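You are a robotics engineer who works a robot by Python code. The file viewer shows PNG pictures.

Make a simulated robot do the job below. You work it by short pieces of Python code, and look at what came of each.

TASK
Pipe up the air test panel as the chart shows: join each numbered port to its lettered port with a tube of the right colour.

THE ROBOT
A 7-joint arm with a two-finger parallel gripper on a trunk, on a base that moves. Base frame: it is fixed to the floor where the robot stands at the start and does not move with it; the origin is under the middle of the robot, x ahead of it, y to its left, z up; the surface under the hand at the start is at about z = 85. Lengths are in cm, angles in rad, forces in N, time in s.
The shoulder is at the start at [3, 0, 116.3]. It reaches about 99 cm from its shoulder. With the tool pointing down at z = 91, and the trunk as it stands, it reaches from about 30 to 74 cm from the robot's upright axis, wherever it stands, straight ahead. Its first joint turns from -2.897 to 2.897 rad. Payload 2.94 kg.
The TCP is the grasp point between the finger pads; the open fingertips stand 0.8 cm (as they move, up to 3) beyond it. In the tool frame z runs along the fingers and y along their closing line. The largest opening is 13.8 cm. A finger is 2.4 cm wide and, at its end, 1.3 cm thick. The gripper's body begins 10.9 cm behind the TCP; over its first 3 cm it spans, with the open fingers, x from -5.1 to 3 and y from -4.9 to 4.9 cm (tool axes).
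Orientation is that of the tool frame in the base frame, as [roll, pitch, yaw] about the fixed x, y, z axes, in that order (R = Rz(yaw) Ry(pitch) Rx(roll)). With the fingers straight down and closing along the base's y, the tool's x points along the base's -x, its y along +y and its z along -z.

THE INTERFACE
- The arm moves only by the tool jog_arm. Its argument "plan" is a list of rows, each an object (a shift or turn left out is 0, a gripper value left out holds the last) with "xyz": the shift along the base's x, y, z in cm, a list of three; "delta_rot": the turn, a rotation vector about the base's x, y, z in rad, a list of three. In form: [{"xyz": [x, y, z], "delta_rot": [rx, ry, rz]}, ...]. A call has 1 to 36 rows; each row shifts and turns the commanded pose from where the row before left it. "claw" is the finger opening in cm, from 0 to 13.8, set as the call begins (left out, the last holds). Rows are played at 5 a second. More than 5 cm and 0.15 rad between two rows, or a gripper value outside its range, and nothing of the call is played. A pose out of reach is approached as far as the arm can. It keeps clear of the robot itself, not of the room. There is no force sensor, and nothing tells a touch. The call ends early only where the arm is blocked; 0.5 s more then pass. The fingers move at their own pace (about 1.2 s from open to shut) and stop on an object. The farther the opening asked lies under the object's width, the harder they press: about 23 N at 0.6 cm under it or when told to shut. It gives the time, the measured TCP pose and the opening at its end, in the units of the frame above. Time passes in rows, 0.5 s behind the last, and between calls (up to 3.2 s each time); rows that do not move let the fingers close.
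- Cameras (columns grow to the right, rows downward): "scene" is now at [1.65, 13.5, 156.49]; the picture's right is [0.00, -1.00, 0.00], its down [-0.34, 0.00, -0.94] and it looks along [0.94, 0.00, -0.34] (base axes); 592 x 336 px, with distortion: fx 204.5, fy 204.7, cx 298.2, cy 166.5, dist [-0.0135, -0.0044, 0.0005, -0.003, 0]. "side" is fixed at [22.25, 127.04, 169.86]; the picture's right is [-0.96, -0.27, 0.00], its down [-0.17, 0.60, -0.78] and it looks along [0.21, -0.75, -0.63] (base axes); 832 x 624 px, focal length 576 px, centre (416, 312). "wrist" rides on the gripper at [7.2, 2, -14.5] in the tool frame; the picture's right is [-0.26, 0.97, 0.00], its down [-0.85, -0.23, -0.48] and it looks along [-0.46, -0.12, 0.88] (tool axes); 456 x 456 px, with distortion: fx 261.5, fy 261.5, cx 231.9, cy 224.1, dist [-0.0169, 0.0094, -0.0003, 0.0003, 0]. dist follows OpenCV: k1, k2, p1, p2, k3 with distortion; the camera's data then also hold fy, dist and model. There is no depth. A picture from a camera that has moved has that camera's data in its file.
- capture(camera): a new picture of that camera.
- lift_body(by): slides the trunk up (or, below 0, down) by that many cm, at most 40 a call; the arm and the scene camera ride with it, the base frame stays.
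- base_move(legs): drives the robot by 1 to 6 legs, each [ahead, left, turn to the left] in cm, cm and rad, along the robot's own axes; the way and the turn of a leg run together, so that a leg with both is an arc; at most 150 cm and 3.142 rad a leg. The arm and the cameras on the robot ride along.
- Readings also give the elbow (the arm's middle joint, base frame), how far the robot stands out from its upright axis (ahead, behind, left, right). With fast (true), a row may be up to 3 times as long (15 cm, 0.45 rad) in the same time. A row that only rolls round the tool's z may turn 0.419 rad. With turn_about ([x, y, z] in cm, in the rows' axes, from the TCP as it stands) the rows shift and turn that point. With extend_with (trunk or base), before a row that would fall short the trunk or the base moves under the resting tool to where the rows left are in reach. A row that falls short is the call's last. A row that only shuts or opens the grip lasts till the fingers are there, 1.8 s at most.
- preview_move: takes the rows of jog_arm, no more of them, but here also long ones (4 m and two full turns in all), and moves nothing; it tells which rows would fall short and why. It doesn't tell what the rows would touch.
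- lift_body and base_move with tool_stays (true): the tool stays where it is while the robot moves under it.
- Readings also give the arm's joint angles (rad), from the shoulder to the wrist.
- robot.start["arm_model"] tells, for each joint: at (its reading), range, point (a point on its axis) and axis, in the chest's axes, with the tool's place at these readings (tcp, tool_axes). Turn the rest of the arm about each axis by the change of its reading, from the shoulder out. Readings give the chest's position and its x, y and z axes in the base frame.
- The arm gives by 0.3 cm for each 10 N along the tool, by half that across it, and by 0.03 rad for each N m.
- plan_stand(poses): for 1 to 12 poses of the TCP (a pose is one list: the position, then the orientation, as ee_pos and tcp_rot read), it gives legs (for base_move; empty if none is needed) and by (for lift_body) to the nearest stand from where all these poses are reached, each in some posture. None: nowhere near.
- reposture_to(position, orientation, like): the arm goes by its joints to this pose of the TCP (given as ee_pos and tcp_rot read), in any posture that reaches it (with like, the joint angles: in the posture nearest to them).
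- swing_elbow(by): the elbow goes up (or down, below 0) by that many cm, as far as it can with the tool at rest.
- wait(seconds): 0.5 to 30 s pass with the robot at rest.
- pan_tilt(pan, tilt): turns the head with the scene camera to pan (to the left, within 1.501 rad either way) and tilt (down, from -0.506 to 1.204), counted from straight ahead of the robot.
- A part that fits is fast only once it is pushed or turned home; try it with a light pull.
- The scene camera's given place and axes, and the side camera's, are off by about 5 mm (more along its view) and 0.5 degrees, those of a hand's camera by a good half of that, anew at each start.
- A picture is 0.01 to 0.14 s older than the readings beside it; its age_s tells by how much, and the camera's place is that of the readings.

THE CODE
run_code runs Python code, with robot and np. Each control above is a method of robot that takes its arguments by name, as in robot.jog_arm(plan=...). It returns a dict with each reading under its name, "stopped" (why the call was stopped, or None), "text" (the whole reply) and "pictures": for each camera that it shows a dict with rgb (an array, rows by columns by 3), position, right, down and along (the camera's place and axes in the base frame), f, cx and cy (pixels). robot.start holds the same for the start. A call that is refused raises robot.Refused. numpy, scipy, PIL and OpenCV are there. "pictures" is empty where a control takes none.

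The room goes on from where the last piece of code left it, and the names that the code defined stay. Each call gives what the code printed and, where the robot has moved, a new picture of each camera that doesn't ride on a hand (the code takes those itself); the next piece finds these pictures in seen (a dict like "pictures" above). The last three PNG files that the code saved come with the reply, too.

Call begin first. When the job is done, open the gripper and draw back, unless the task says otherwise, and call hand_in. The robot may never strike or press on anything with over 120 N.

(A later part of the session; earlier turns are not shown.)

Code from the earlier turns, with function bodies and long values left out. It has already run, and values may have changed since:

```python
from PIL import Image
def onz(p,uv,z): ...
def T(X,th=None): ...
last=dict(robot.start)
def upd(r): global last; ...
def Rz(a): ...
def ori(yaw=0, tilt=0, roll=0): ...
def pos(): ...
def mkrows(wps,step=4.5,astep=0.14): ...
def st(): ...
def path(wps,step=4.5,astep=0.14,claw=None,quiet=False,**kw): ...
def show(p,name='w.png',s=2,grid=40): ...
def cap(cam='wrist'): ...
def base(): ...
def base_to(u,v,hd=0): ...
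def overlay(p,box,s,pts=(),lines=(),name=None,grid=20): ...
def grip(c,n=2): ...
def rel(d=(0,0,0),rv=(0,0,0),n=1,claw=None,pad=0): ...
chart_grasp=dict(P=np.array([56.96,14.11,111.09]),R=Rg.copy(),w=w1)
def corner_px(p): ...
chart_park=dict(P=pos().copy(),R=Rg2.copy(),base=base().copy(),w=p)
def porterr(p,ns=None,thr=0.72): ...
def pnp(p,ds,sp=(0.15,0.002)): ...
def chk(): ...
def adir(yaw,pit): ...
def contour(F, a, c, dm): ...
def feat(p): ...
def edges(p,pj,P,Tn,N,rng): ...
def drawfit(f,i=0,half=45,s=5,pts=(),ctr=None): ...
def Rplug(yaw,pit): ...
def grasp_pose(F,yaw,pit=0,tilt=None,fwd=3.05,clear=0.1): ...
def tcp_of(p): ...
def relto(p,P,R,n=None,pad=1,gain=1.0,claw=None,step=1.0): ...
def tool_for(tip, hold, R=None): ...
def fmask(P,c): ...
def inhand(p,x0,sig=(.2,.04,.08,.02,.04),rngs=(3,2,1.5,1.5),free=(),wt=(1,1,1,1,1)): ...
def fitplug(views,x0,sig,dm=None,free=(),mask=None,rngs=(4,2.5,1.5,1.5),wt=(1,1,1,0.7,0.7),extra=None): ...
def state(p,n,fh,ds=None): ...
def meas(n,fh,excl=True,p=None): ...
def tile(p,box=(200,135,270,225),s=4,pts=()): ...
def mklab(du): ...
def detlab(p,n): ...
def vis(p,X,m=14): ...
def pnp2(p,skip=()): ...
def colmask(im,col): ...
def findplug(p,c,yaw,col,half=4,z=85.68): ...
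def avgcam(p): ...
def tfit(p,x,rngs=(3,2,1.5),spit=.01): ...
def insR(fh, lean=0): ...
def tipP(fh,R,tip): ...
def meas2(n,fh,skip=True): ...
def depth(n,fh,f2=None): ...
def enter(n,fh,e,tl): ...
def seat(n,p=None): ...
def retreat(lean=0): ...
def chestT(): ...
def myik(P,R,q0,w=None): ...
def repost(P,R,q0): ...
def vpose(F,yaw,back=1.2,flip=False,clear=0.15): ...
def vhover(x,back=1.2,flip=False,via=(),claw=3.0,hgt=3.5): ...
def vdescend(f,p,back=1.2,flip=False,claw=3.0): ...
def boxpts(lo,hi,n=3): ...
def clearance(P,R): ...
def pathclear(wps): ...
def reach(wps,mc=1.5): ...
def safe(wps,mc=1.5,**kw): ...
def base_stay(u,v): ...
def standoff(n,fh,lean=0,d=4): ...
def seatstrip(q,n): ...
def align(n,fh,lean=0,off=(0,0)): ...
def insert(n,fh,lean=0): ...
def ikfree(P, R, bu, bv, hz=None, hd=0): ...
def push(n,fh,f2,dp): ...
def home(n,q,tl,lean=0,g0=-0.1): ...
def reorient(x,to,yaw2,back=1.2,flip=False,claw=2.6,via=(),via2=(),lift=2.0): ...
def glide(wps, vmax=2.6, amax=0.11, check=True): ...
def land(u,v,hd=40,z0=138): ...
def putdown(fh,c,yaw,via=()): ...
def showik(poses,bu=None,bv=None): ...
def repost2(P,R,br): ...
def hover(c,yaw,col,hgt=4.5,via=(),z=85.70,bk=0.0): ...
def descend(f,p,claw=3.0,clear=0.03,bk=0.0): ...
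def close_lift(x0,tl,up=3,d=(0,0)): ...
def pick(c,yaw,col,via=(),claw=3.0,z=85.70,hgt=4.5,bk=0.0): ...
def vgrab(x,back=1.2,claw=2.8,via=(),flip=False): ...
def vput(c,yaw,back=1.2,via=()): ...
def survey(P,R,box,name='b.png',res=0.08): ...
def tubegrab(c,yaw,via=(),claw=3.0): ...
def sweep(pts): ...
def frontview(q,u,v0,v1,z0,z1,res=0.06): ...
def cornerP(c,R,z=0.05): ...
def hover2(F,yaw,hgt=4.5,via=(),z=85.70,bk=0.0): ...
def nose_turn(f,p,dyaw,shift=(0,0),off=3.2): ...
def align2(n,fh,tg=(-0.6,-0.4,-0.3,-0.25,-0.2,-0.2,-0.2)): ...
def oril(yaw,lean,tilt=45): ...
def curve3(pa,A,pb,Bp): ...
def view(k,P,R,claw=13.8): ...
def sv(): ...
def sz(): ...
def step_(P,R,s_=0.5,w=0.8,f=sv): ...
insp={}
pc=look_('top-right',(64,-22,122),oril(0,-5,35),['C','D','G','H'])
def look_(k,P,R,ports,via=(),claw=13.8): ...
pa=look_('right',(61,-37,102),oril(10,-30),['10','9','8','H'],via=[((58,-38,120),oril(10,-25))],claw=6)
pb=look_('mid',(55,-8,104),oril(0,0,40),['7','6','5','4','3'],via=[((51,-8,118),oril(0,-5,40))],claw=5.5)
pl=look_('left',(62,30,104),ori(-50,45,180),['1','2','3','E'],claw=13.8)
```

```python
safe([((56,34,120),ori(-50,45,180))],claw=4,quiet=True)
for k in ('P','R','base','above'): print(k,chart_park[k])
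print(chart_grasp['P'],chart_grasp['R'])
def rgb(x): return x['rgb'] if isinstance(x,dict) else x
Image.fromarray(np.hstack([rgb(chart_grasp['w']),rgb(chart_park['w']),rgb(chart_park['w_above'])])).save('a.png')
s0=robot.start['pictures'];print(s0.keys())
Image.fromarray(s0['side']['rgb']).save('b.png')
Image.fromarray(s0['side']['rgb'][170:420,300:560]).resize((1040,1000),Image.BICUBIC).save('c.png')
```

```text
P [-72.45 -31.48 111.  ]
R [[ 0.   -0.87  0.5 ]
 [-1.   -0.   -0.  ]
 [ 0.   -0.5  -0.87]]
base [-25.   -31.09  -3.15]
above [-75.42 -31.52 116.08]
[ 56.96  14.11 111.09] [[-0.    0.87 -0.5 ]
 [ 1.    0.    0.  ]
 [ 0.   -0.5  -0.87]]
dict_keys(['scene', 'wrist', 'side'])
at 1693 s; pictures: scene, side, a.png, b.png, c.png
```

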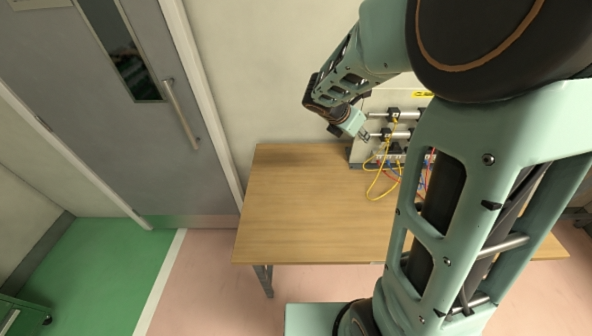

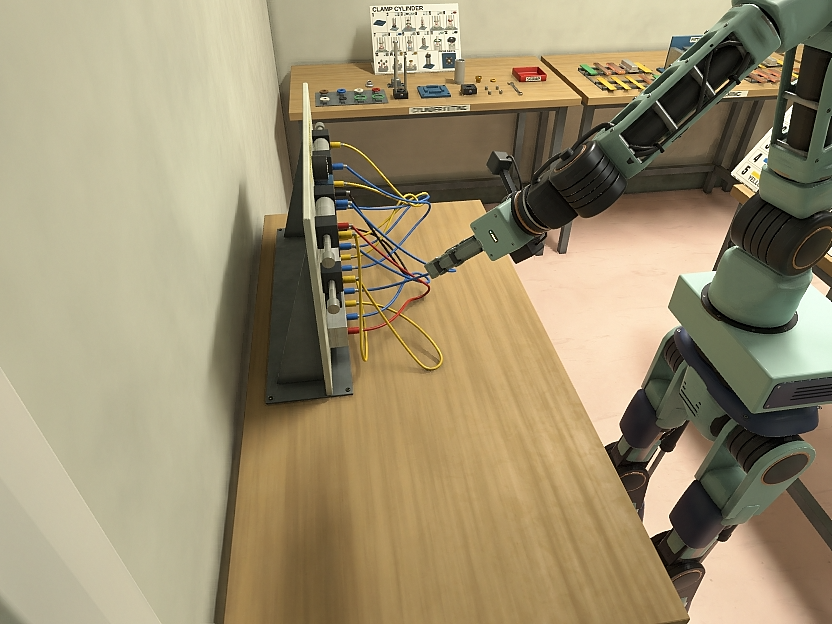

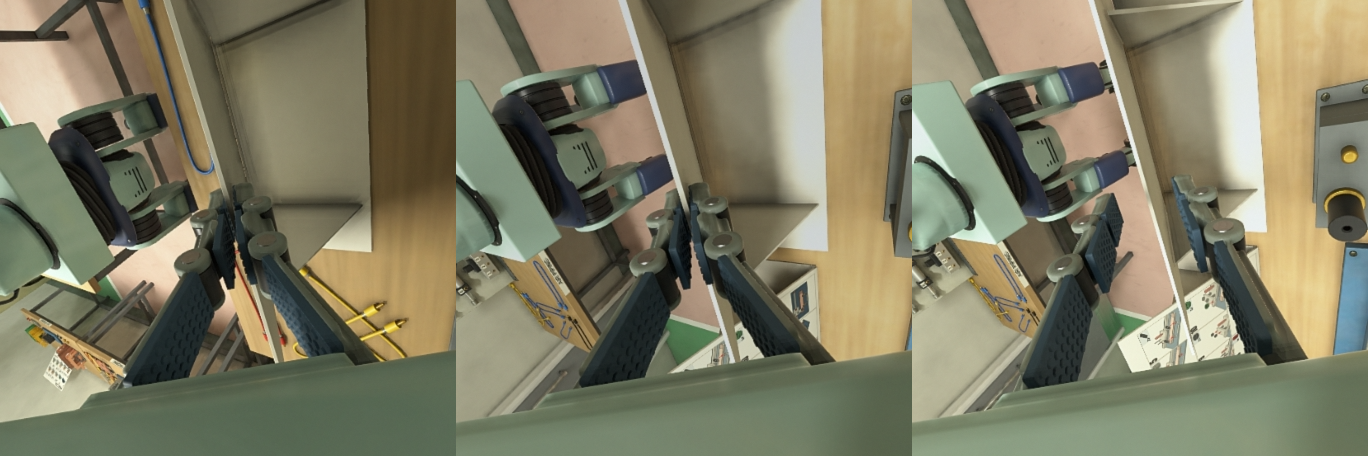

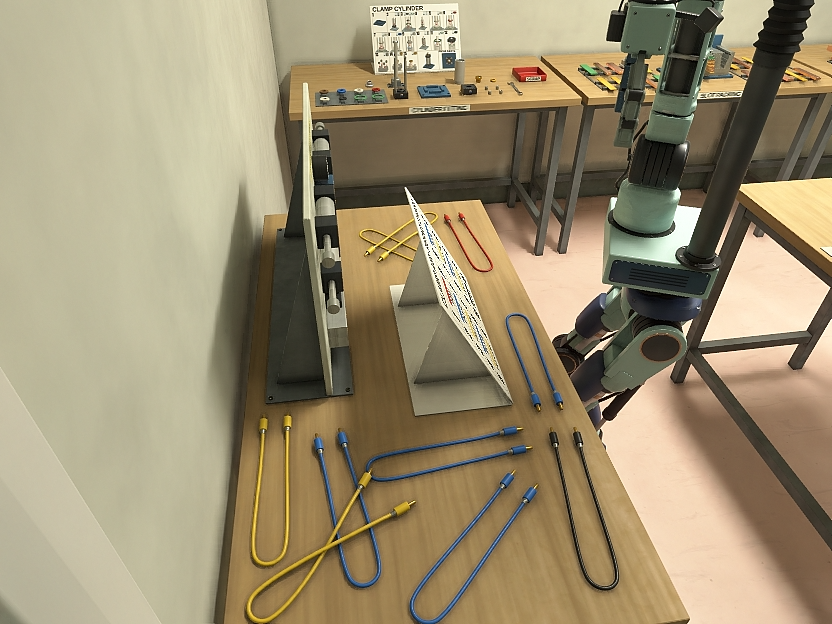

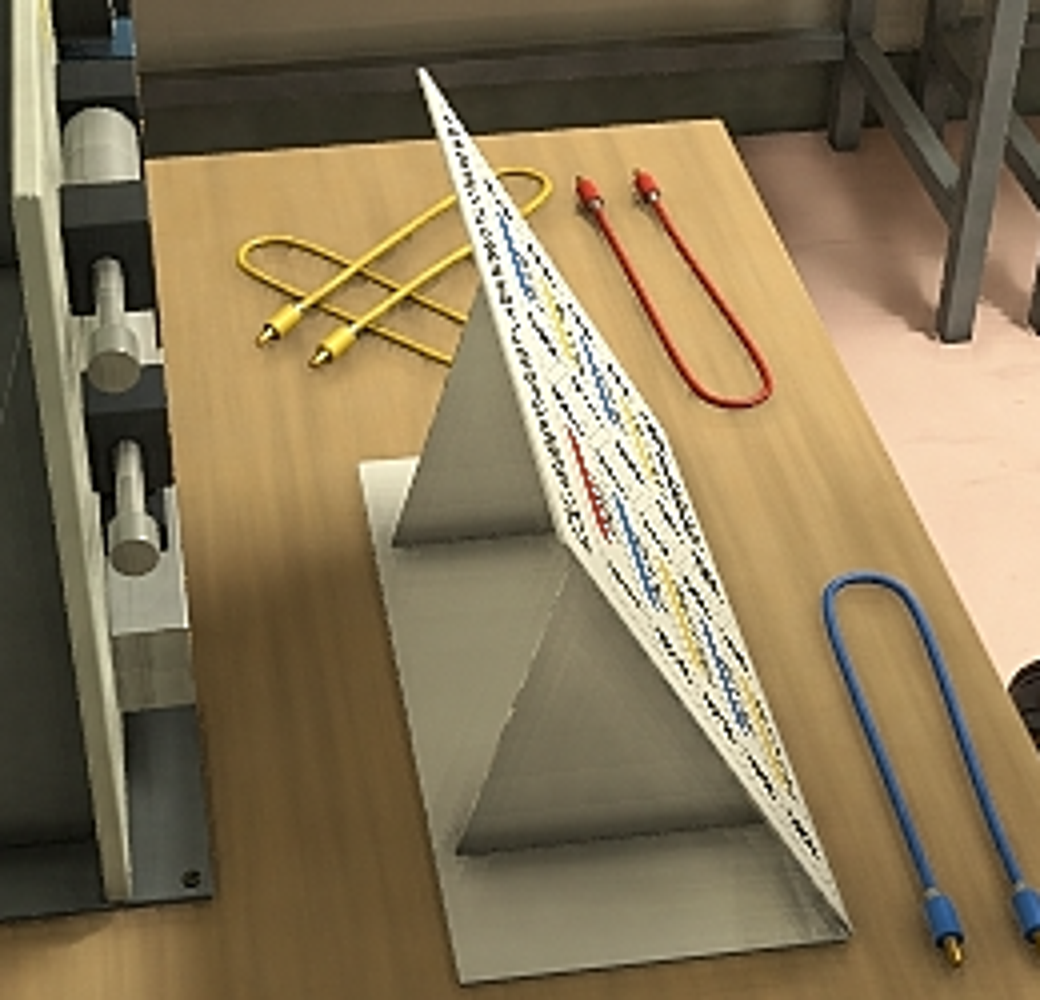

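```python
for uv in [(440,106),(582,100),(742,186),(800,230)]: print(uv,T(onz(s0['side'],uv,85)))
Rg=ori(0,-30,90)
showik([((44,39,122),Rg),((49.5,39,111),Rg)])
safe([((48,38,124),ori(-50,20,180))],quiet=True)
repost2(np.array([44,39.3,124.]),Rg,'A')
```

```text
(440, 106) [  25.77 -134.29   85.  ]
(582, 100) [ -36.59 -132.45   85.  ]
(742, 186) [-57.27 -46.39  85.  ]
(800, 230) [-57.49 -18.42  85.  ]
[ 44.  39. 122.] [ 0.01  0.44  0.    1.49 -0.    1.74  1.57] [ 3.14 -1.74 -1.58] 0.0
[ 50.  39. 111.] [ 0.    0.7   0.    1.39 -0.    1.58  1.57] [ 3.14 -1.58 -1.57] 0.0
None t 1699.2 pos [ 43.97  39.33 124.51] z [-0.5  -0.   -0.87] x [-0.01  1.   -0.  ] grip 4.04 q [ 0.01  0.43  0.    1.44 -0.01  1.8   1.56] elbow [ 23.2   39.61 154.84]
at 1699 s; pictures: scene, side
```

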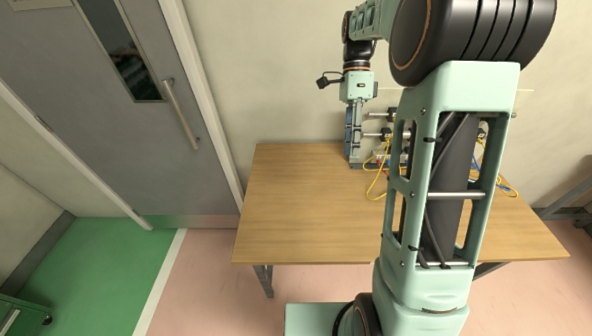

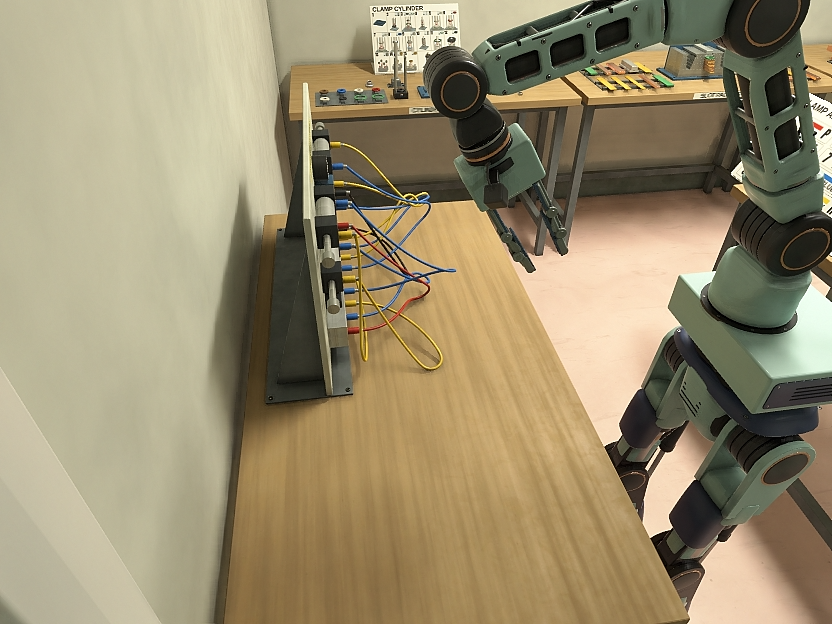

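```python
base_to(-6,-31)
r=upd(robot.base_move(legs=[[0,0,-np.pi/2]]));print(base(),r['stopped'])
b=base();r=upd(robot.base_move(legs=[[0,0,float(-np.pi-b[2])]]));print(base(),r['stopped']);st()
```

```text
base [ -6.47 -29.53   0.  ] None
[ -6.57 -29.28  -1.59] None
[ -6.52 -29.31  -3.16] None
t 1713.7 pos [-48.37 -28.61 124.36] z [ 0.5  -0.01 -0.86] x [-0.02 -1.    0.  ] grip 4.04 q [ 0.01  0.43  0.    1.44 -0.01  1.8   1.56] elbow [-27.38 -29.17 154.99]
at 1714 s; pictures: scene, side
```

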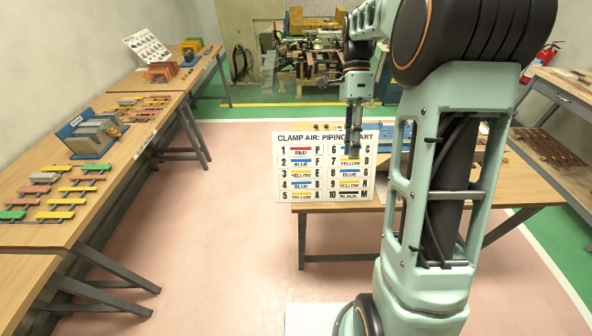

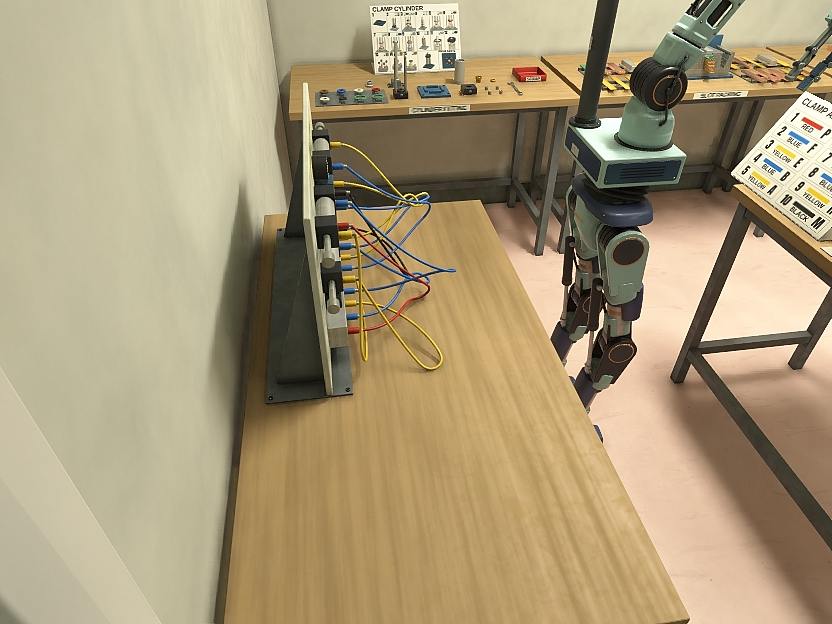

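```python
def base_to2(u,v,hd):
    b=base();d=Rz(-b[2])@np.array([u-b[0],v-b[1],0]);t=(hd-b[2]+np.pi)%(2*np.pi)-np.pi
    r=upd(robot.base_move(legs=[[float(d[0]),float(d[1]),float(t)]]));print('base',base(),r['stopped'])
base_to2(-24.7,-31,np.pi)
q=cap('scene');Image.fromarray(q['rgb'][130:290,240:440]).resize((1000,800),Image.BICUBIC).save('s.png')
Rg2=chart_park['R'];Pp=np.array(chart_park['P'])
w=[(Pp-10*Rg2[:,2],Rg2),(Pp-6*Rg2[:,2],Rg2)]
rows,_,_=mkrows(w+[(Pp,Rg2)],step=15,astep=0.45);print(robot.preview_move(plan=rows)['text'])
path(w,claw=4,step=2);upd(robot.wait(seconds=1));st()
p=cap();Image.fromarray(np.hstack([p['rgb'],rgb(chart_park['w_above'])])).resize((1368,684),Image.BICUBIC).save('a.png')
```

```text
base [-24.77 -31.64  -3.15] None
every row is in reach
err 0.22 0.002 t 1718.1 pos [-75.59 -31.54 116.35] z [ 0.5   0.   -0.87] x [ 0. -1. -0.] grip 4.04 q [-0.01  0.75 -0.01  1.14  0.    1.78  1.57] elbow [-54.96 -31.59 147.57]
t 1719.1 pos [-75.61 -31.54 116.35] z [ 0.5   0.   -0.87] x [ 0. -1. -0.] grip 4.04 q [-0.01  0.75 -0.01  1.14  0.    1.78  1.57] elbow [-54.96 -31.59 147.57]
at 1719 s; pictures: scene, side, s.png, a.png
```

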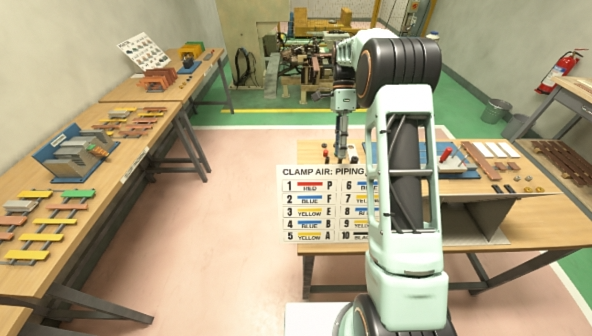

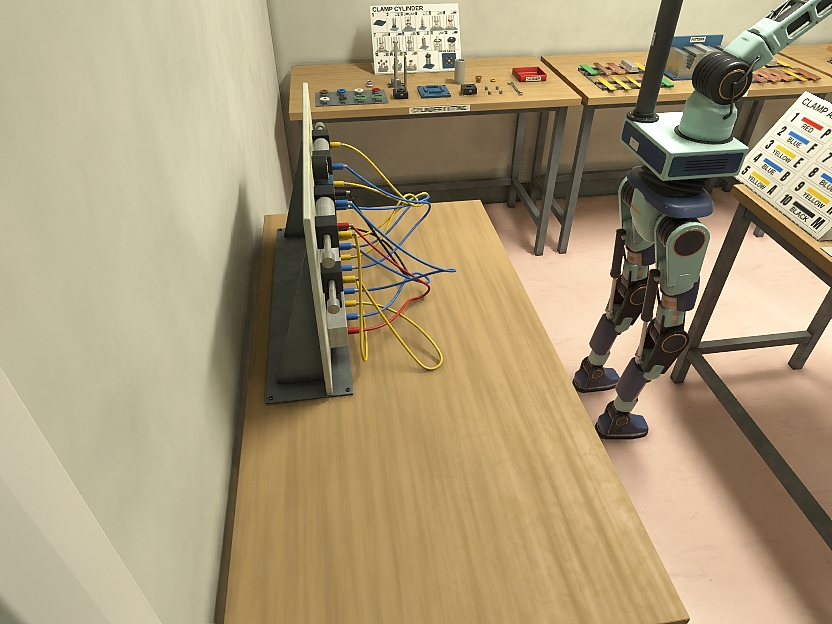

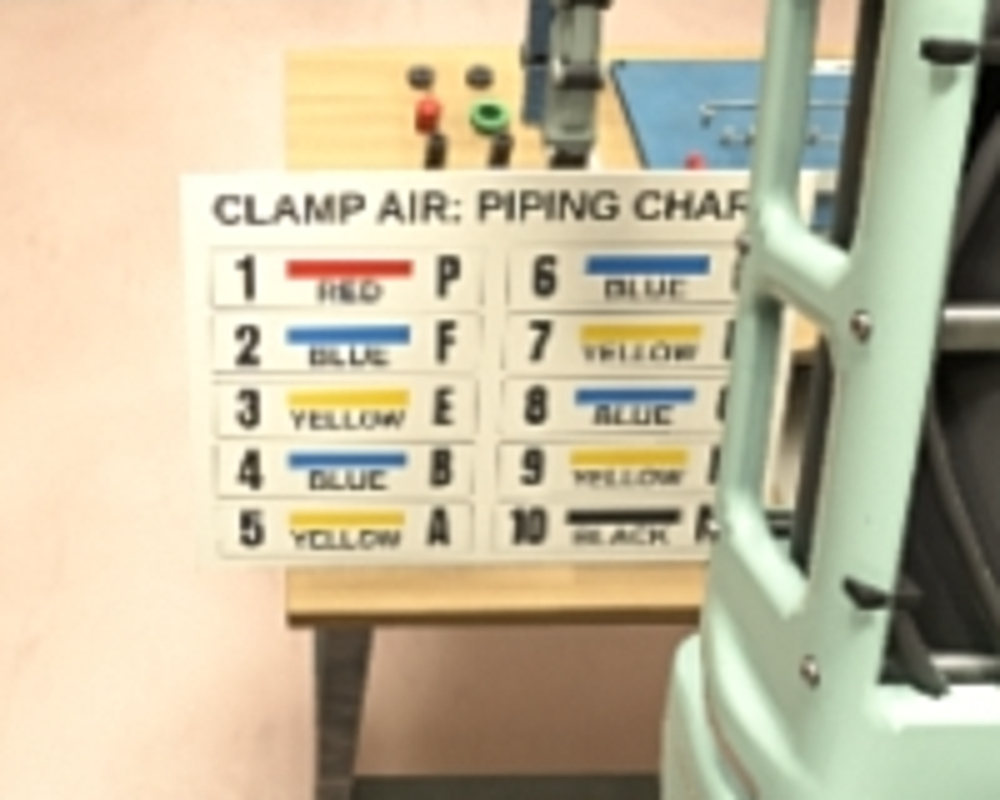

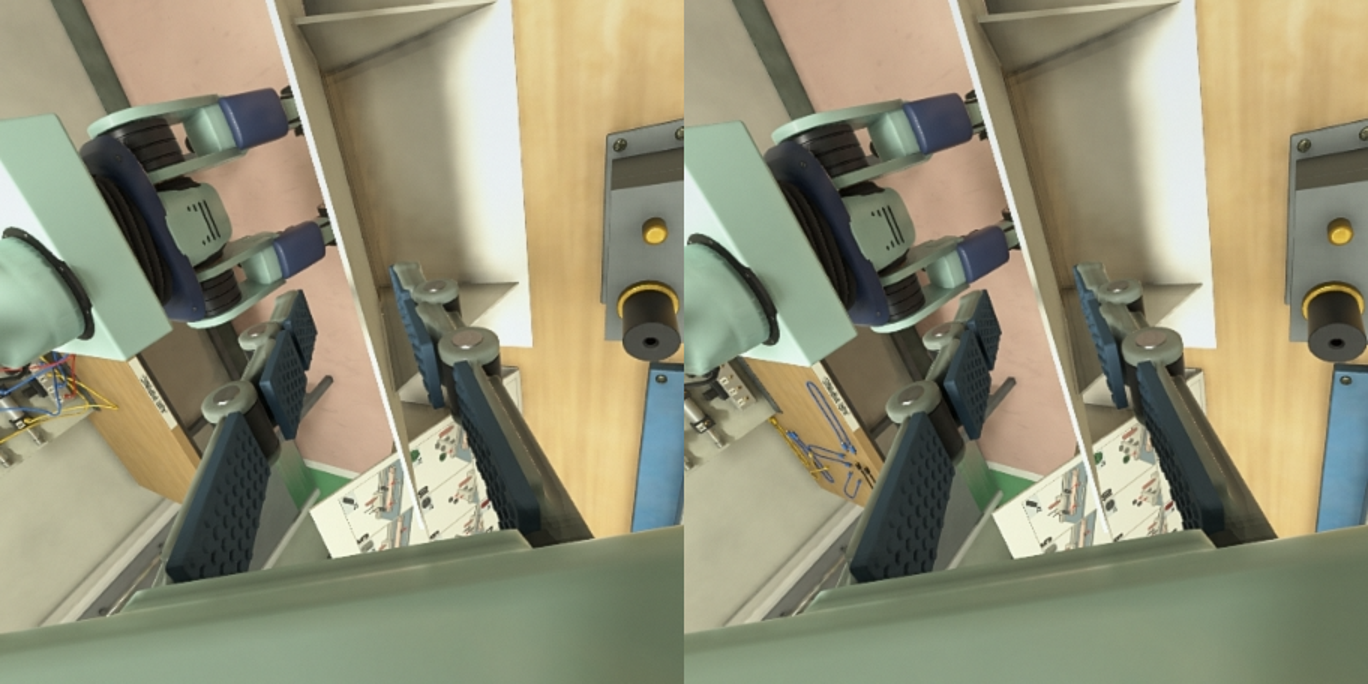

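```python
path([(Pp,Rg2)],step=0.8);upd(robot.wait(seconds=0.5))
e=Pp-pos();print(e)
if np.linalg.norm(e)>0.15: rel(e,pad=1)
p0=cap();print(corner_px(p0))
grip(1.0,4);grip(0,4);print(last['grip_width']);p1=cap();print(corner_px(p1))
rel((0,0,1.5),n=5,pad=2);p2=cap();print(corner_px(p2),last['grip_width']);st()
Image.fromarray(np.hstack([p1['rgb'],p2['rgb'],rgb(chart_park['w'])])).save('a.png')
```

```text
err 0.19 0.004 t 1721.1 pos [-72.32 -31.37 110.9 ] z [ 0.5   0.   -0.86] x [ 0. -1. -0.] grip 4.04 q [-0.01  0.71 -0.02  1.38  0.01  1.58  1.56] elbow [-53.56 -31.75 148.55]
[-0.11 -0.1   0.07]
[365.53 370.57]
0.26
[365.57 370.43]
[370.45 373.67] 0.26
t 1726.5 pos [-72.64 -31.59 112.52] z [ 0.5  -0.   -0.87] x [-0. -1.  0.] grip 0.26 q [-0.01  0.69 -0.02  1.35  0.01  1.62  1.57] elbow [-53.39 -31.72 149.21]
at 1726 s; pictures: scene, side, a.png
```

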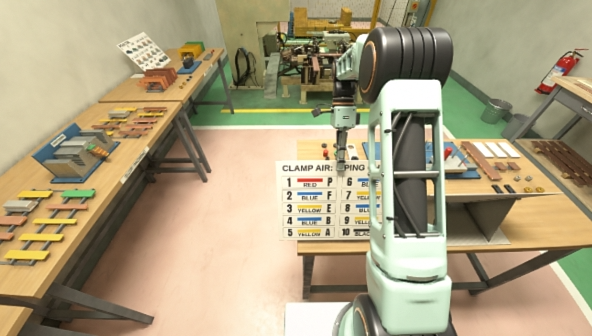

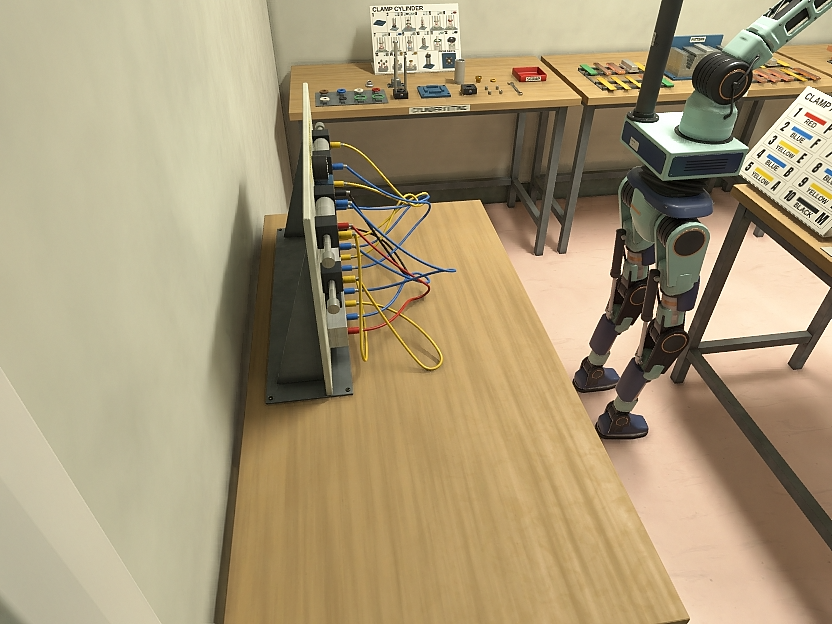

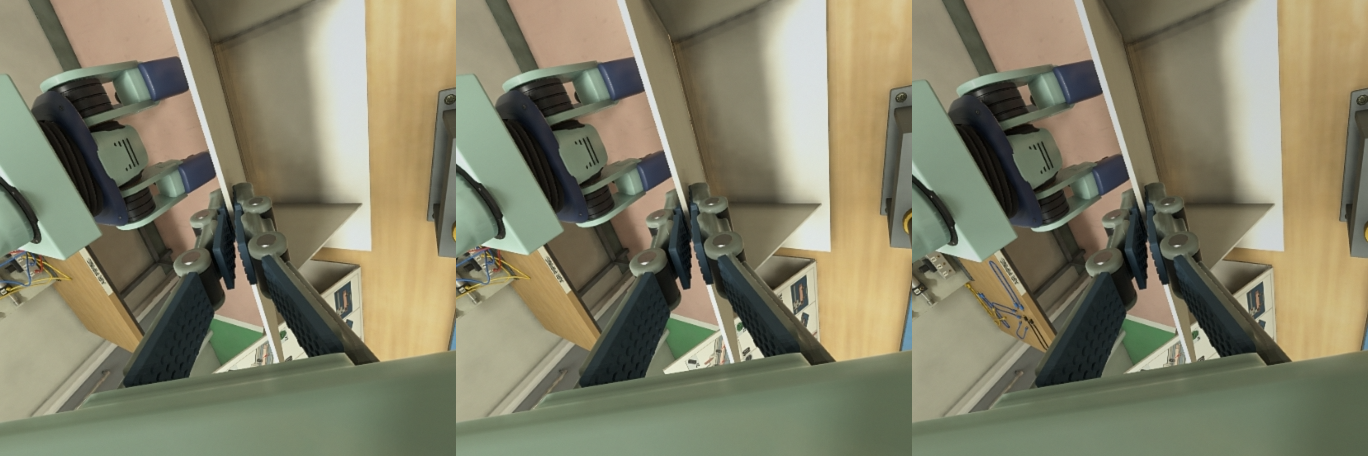

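```python
path([((-72.4,-31.5,117.5),Rg2),((-67.7,-31.5,117.5),Rg2)],step=0.8);p=cap();print(corner_px(p),last['grip_width'])
base_to2(-6,-31.5,np.pi);p=cap();print(corner_px(p),last['grip_width']);show(p,'w.png',1.2)
```

```text
err 0.23 0.001 t 1729.5 pos [-67.5  -31.38 117.51] z [ 0.5  -0.   -0.87] x [-0. -1.  0.] grip 0.26 q [-0.02  0.5  -0.03  1.52  0.01  1.64  1.56] elbow [-47.98 -31.85 153.57]
[370.53 373.82] 0.26
base [ -5.97 -31.72  -3.15] None
[370.52 373.85] 0.26
at 1731 s; pictures: scene, side, w.png
```

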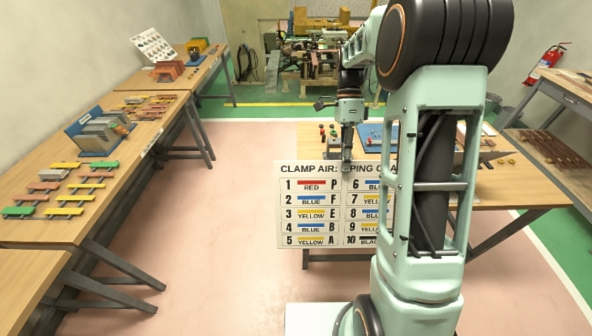

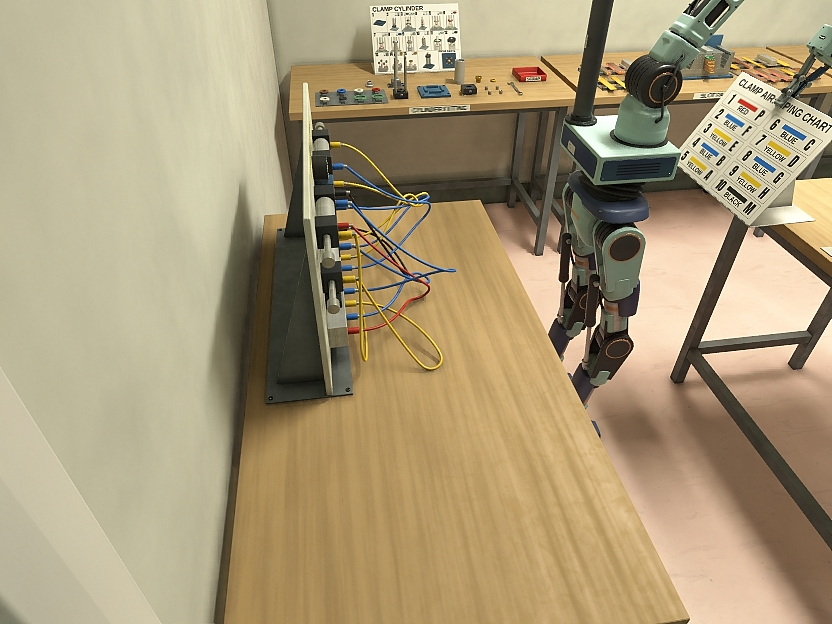

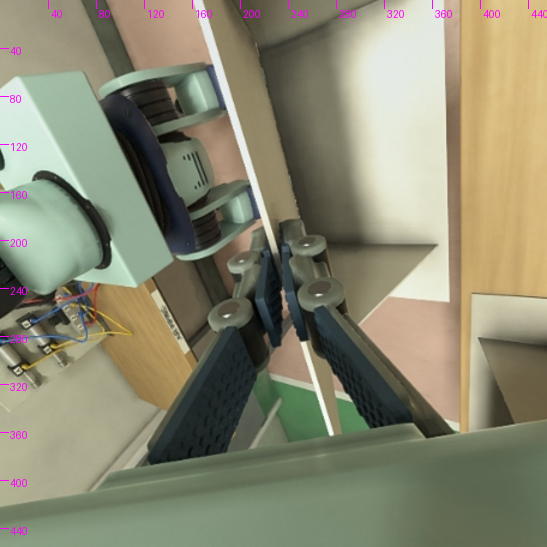

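```python
base_to2(-6,-31.7,-np.pi/2);print(corner_px(cap()))
base_to2(-9.5,-31.7,-np.pi/2)
base_to2(-9.5,-31.7,0);p=cap();print(corner_px(p),last['grip_width']);st()
```

```text
base [ -6.12 -31.83  -1.61] None
[369.85 373.2 ]
base [ -9.6  -31.61  -1.57] None
base [ -9.39 -31.88  -0.01] None
[370.81 372.17] 0.26
t 1740.9 pos [ 33.19 -32.04 117.54] z [-0.5   0.   -0.87] x [ 0.01  1.   -0.  ] grip 0.26 q [-0.02  0.5  -0.03  1.52  0.01  1.64  1.56] elbow [ 13.79 -31.61 153.38]
at 1741 s; pictures: scene, side
```

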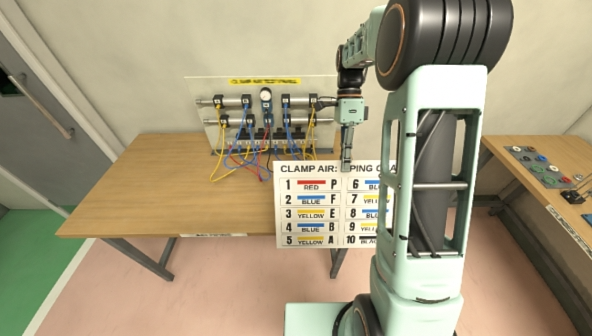

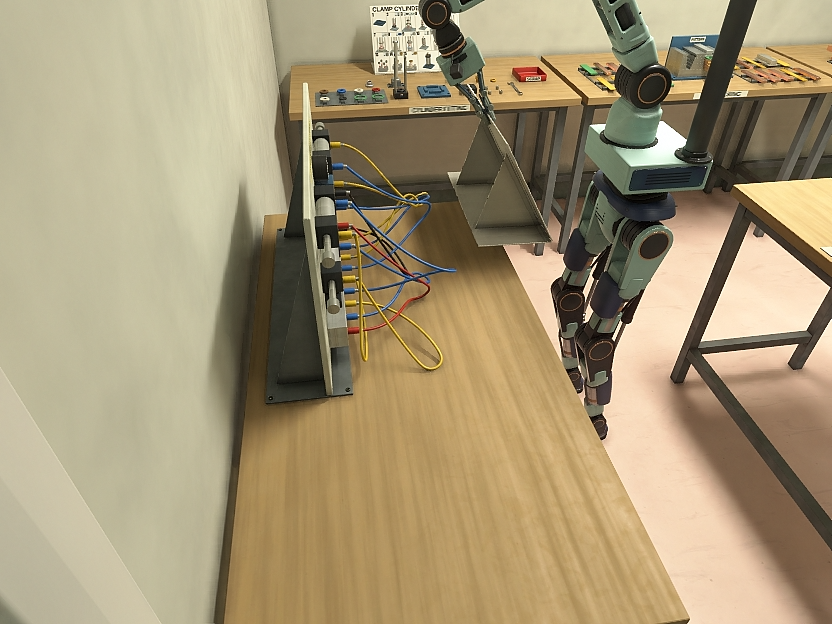

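```python
base_to2(-8,14,0);base_to2(1.5,14,0);upd(robot.wait(seconds=0.5));p=cap();print(corner_px(p),last['grip_width']);st()
Image.fromarray(np.hstack([p['rgb'],rgb(chart_grasp['w'])])).resize((1368,684),Image.BICUBIC).save('a.png')
```

```text
base [-8.53 14.98  0.01] None
base [ 1.93 14.09 -0.  ] None
[370.78 373.59] 0.26
t 1747.6 pos [ 44.39  13.85 117.54] z [-0.5  -0.   -0.87] x [-0.  1.  0.] grip 0.26 q [-0.02  0.5  -0.03  1.52  0.01  1.64  1.56] elbow [ 25.33  14.43 153.39]
at 1748 s; pictures: scene, side, a.png
```

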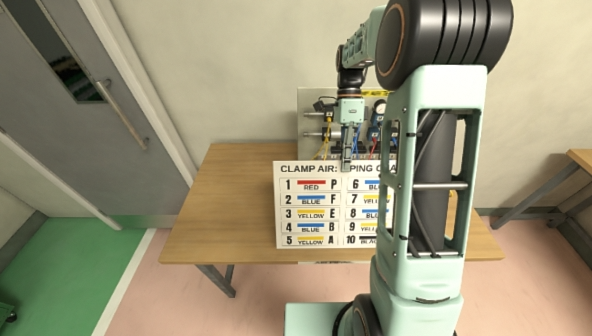

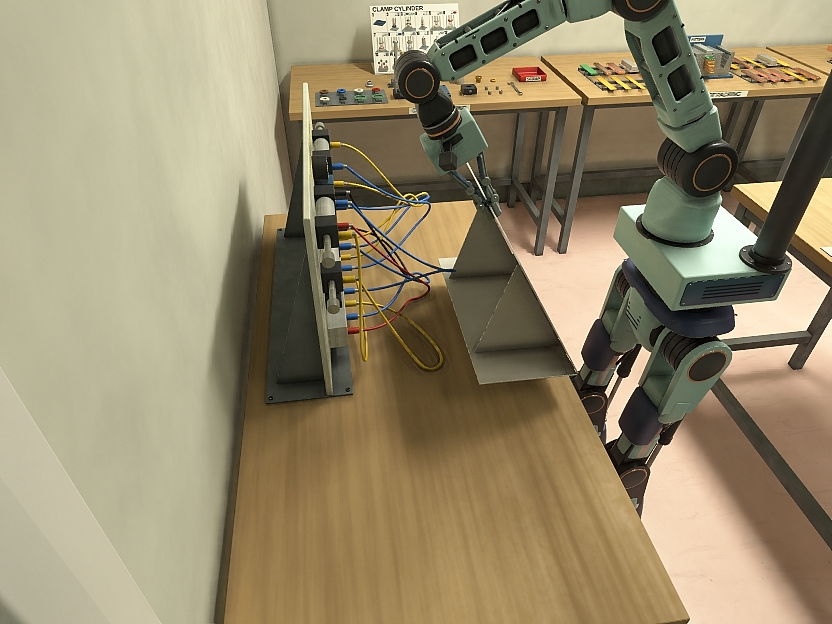

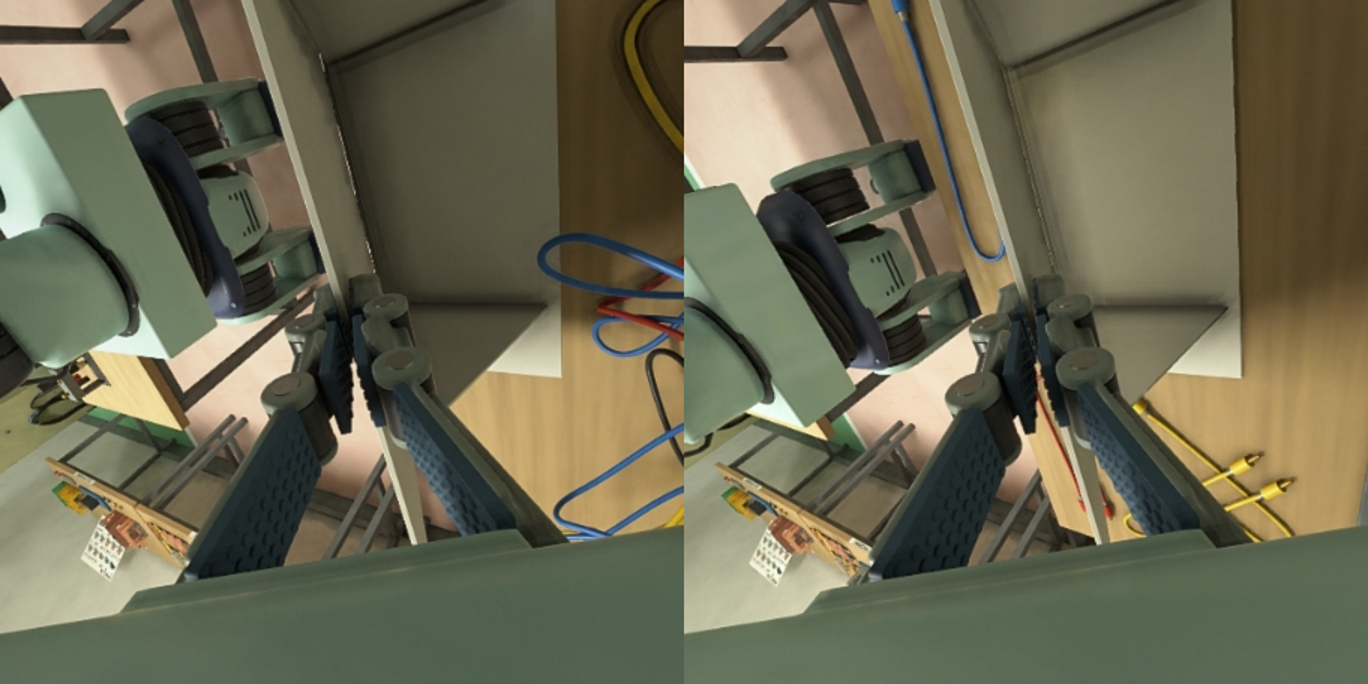

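```python
Rc=ori(0,-31,90)
path([((45.5,14.1,113),Rc)],step=0.8,astep=0.01);upd(robot.wait(seconds=0.5))
path([((45.5,14.1,111.5),Rc)],step=0.3);upd(robot.wait(seconds=0.5));p=cap();print(corner_px(p));tl=[p['rgb']]
path([((49.5,14.1,111.45),Rc)],step=0.4);upd(robot.wait(seconds=0.5));p=cap();print(corner_px(p));tl.append(p['rgb'])
Image.fromarray(np.hstack(tl)).resize((1368,684),Image.BICUBIC).save('a.png')
Image.fromarray(cap('side')['rgb'][170:420,320:580]).resize((1040,1000),Image.BICUBIC).save('c.png')
```

```text
err 0.04 0.002 t 1749.2 pos [ 45.46  14.12 113.  ] z [-0.51 -0.   -0.86] x [-0.  1. -0.] grip 0.26 q [-0.03  0.59 -0.03  1.51  0.01  1.57  1.56] elbow [ 27.69  14.15 151.21]
err 0.19 0.002 t 1751.3 pos [ 45.61  14.18 111.63] z [-0.51 -0.   -0.86] x [-0.  1. -0.] grip 0.26 q [-0.03  0.61 -0.03  1.53  0.02  1.54  1.56] elbow [ 28.34  14.37 150.98]
[370.88 373.82]
err 0.25 0.008 t 1754.2 pos [ 49.36  14.01 111.26] z [-0.51  0.01 -0.86] x [0.01 1.   0.  ] grip 0.26 q [-0.02  0.72 -0.04  1.35  0.02  1.61  1.56] elbow [ 31.15  14.41 148.33]
[369.95 365.1 ]
at 1755 s; pictures: scene, side, a.png, c.png
```

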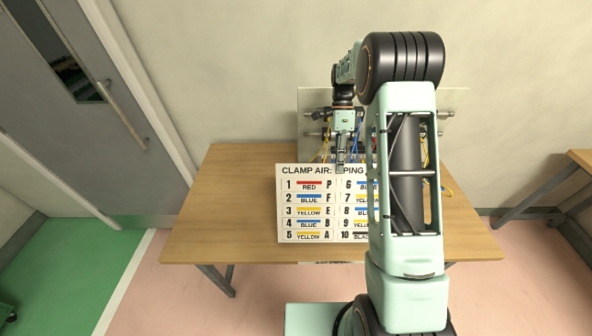

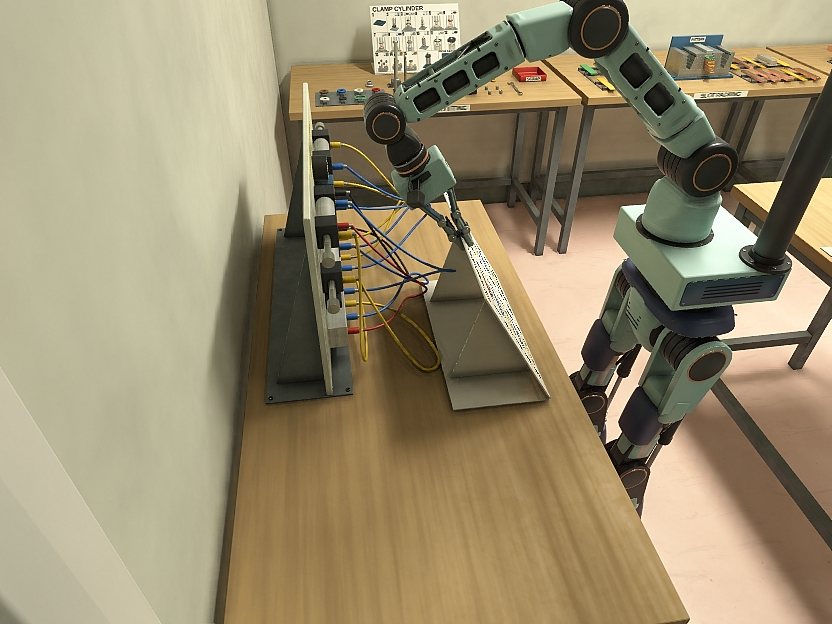

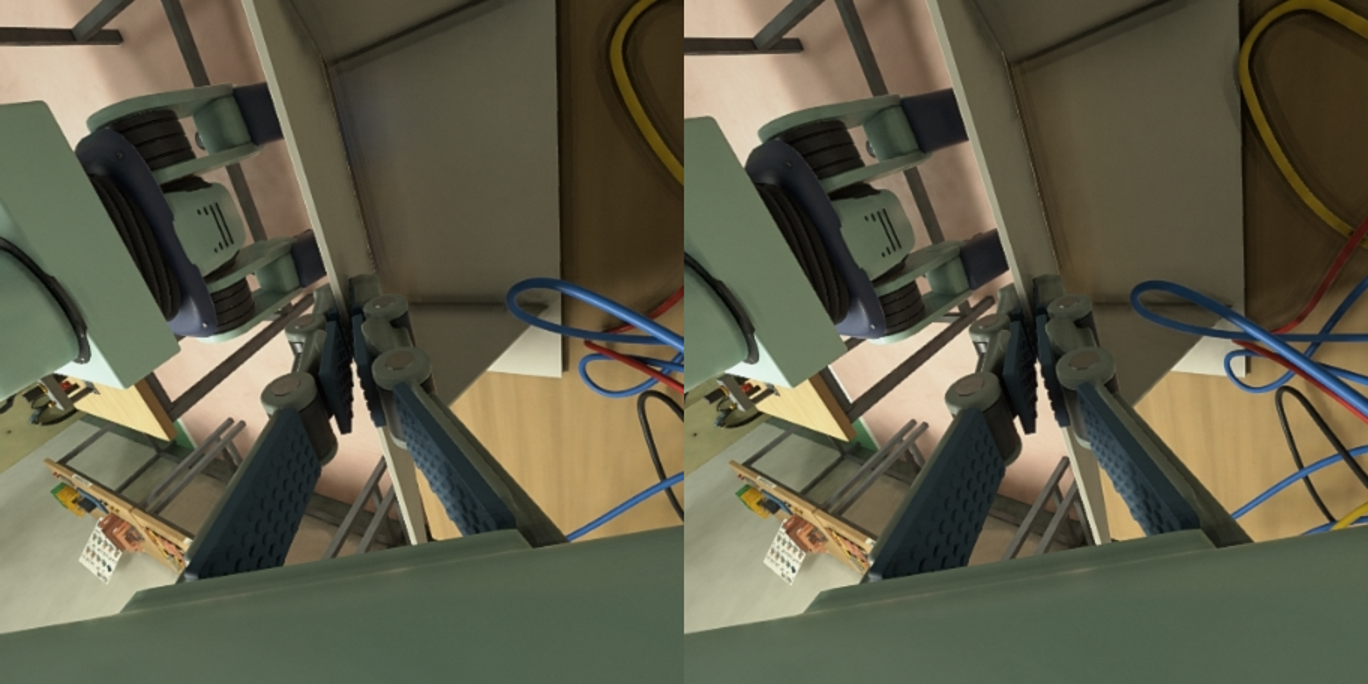

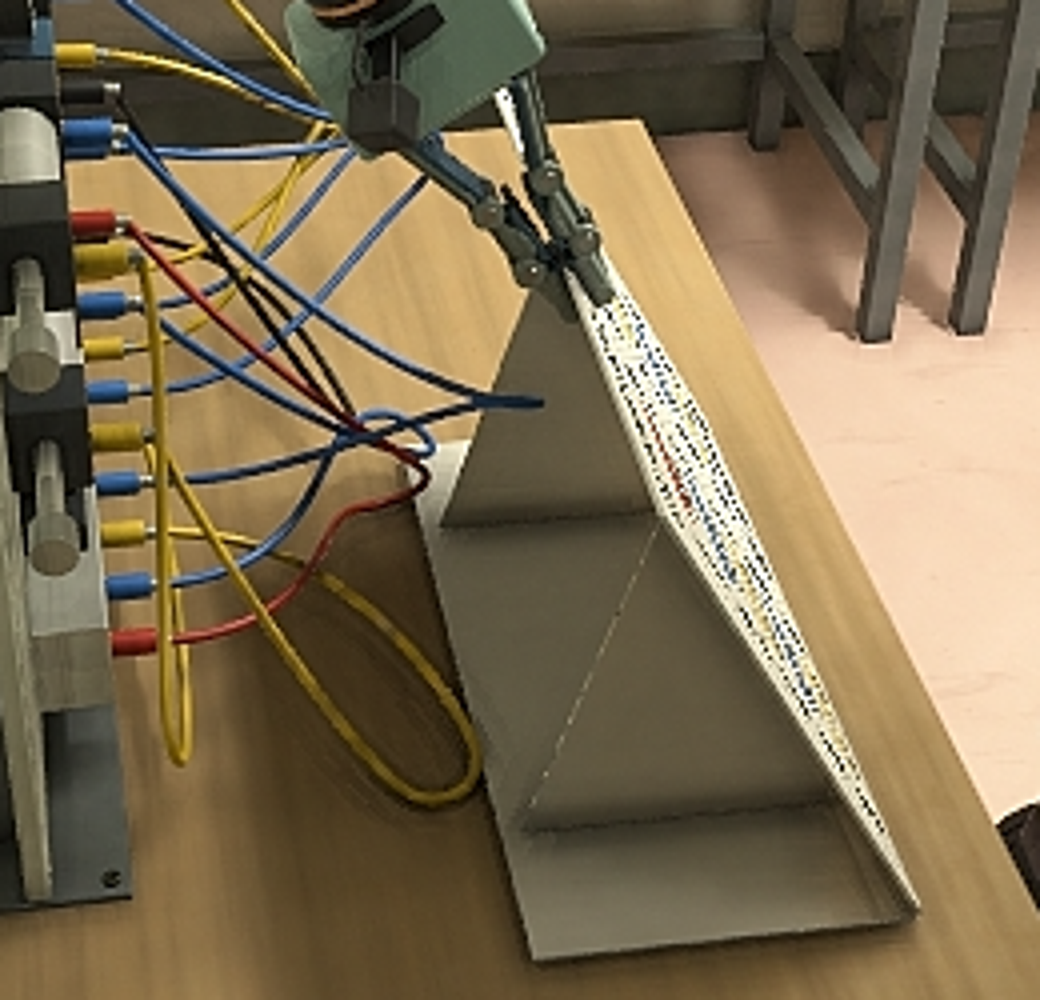

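```python
tl=[]
for u in (51.0,52.5,53.9):
    path([((u,14.1,111.45),Rc)],step=0.3);upd(robot.wait(seconds=0.6));p=cap();print(corner_px(p));tl.append(p['rgb'][0:380,200:456])
Image.fromarray(np.hstack(tl)).resize((1536,760),Image.BICUBIC).save('a.png')
Image.fromarray(cap('side')['rgb'][170:420,320:580]).resize((1040,1000),Image.BICUBIC).save('c.png')
```

```text
err 0.31 0.005 t 1756.4 pos [ 51.14  14.06 111.72] z [-0.51  0.   -0.86] x [0. 1. 0.] grip 0.26 q [-0.02  0.76 -0.04  1.26  0.02  1.66  1.56] elbow [ 31.94  14.43 147.28]
[362.18 377.3 ]
err 0.27 0.008 t 1758.3 pos [ 52.45  14.05 111.19] z [-0.52 -0.   -0.85] x [-0.  1.  0.] grip 0.26 q [-0.02  0.81 -0.04  1.19  0.02  1.69  1.56] elbow [ 33.08  14.2  145.74]
[370.6  373.61]
err 0.23 0.006 t 1760.2 pos [ 53.92  14.18 111.66] z [-0.52  0.   -0.85] x [-0.  1.  0.] grip 0.26 q [-0.02  0.86 -0.04  1.09  0.02  1.74  1.56] elbow [ 34.08  14.26 144.49]
[370.42 373.53]
at 1761 s; pictures: scene, side, a.png, c.png
```

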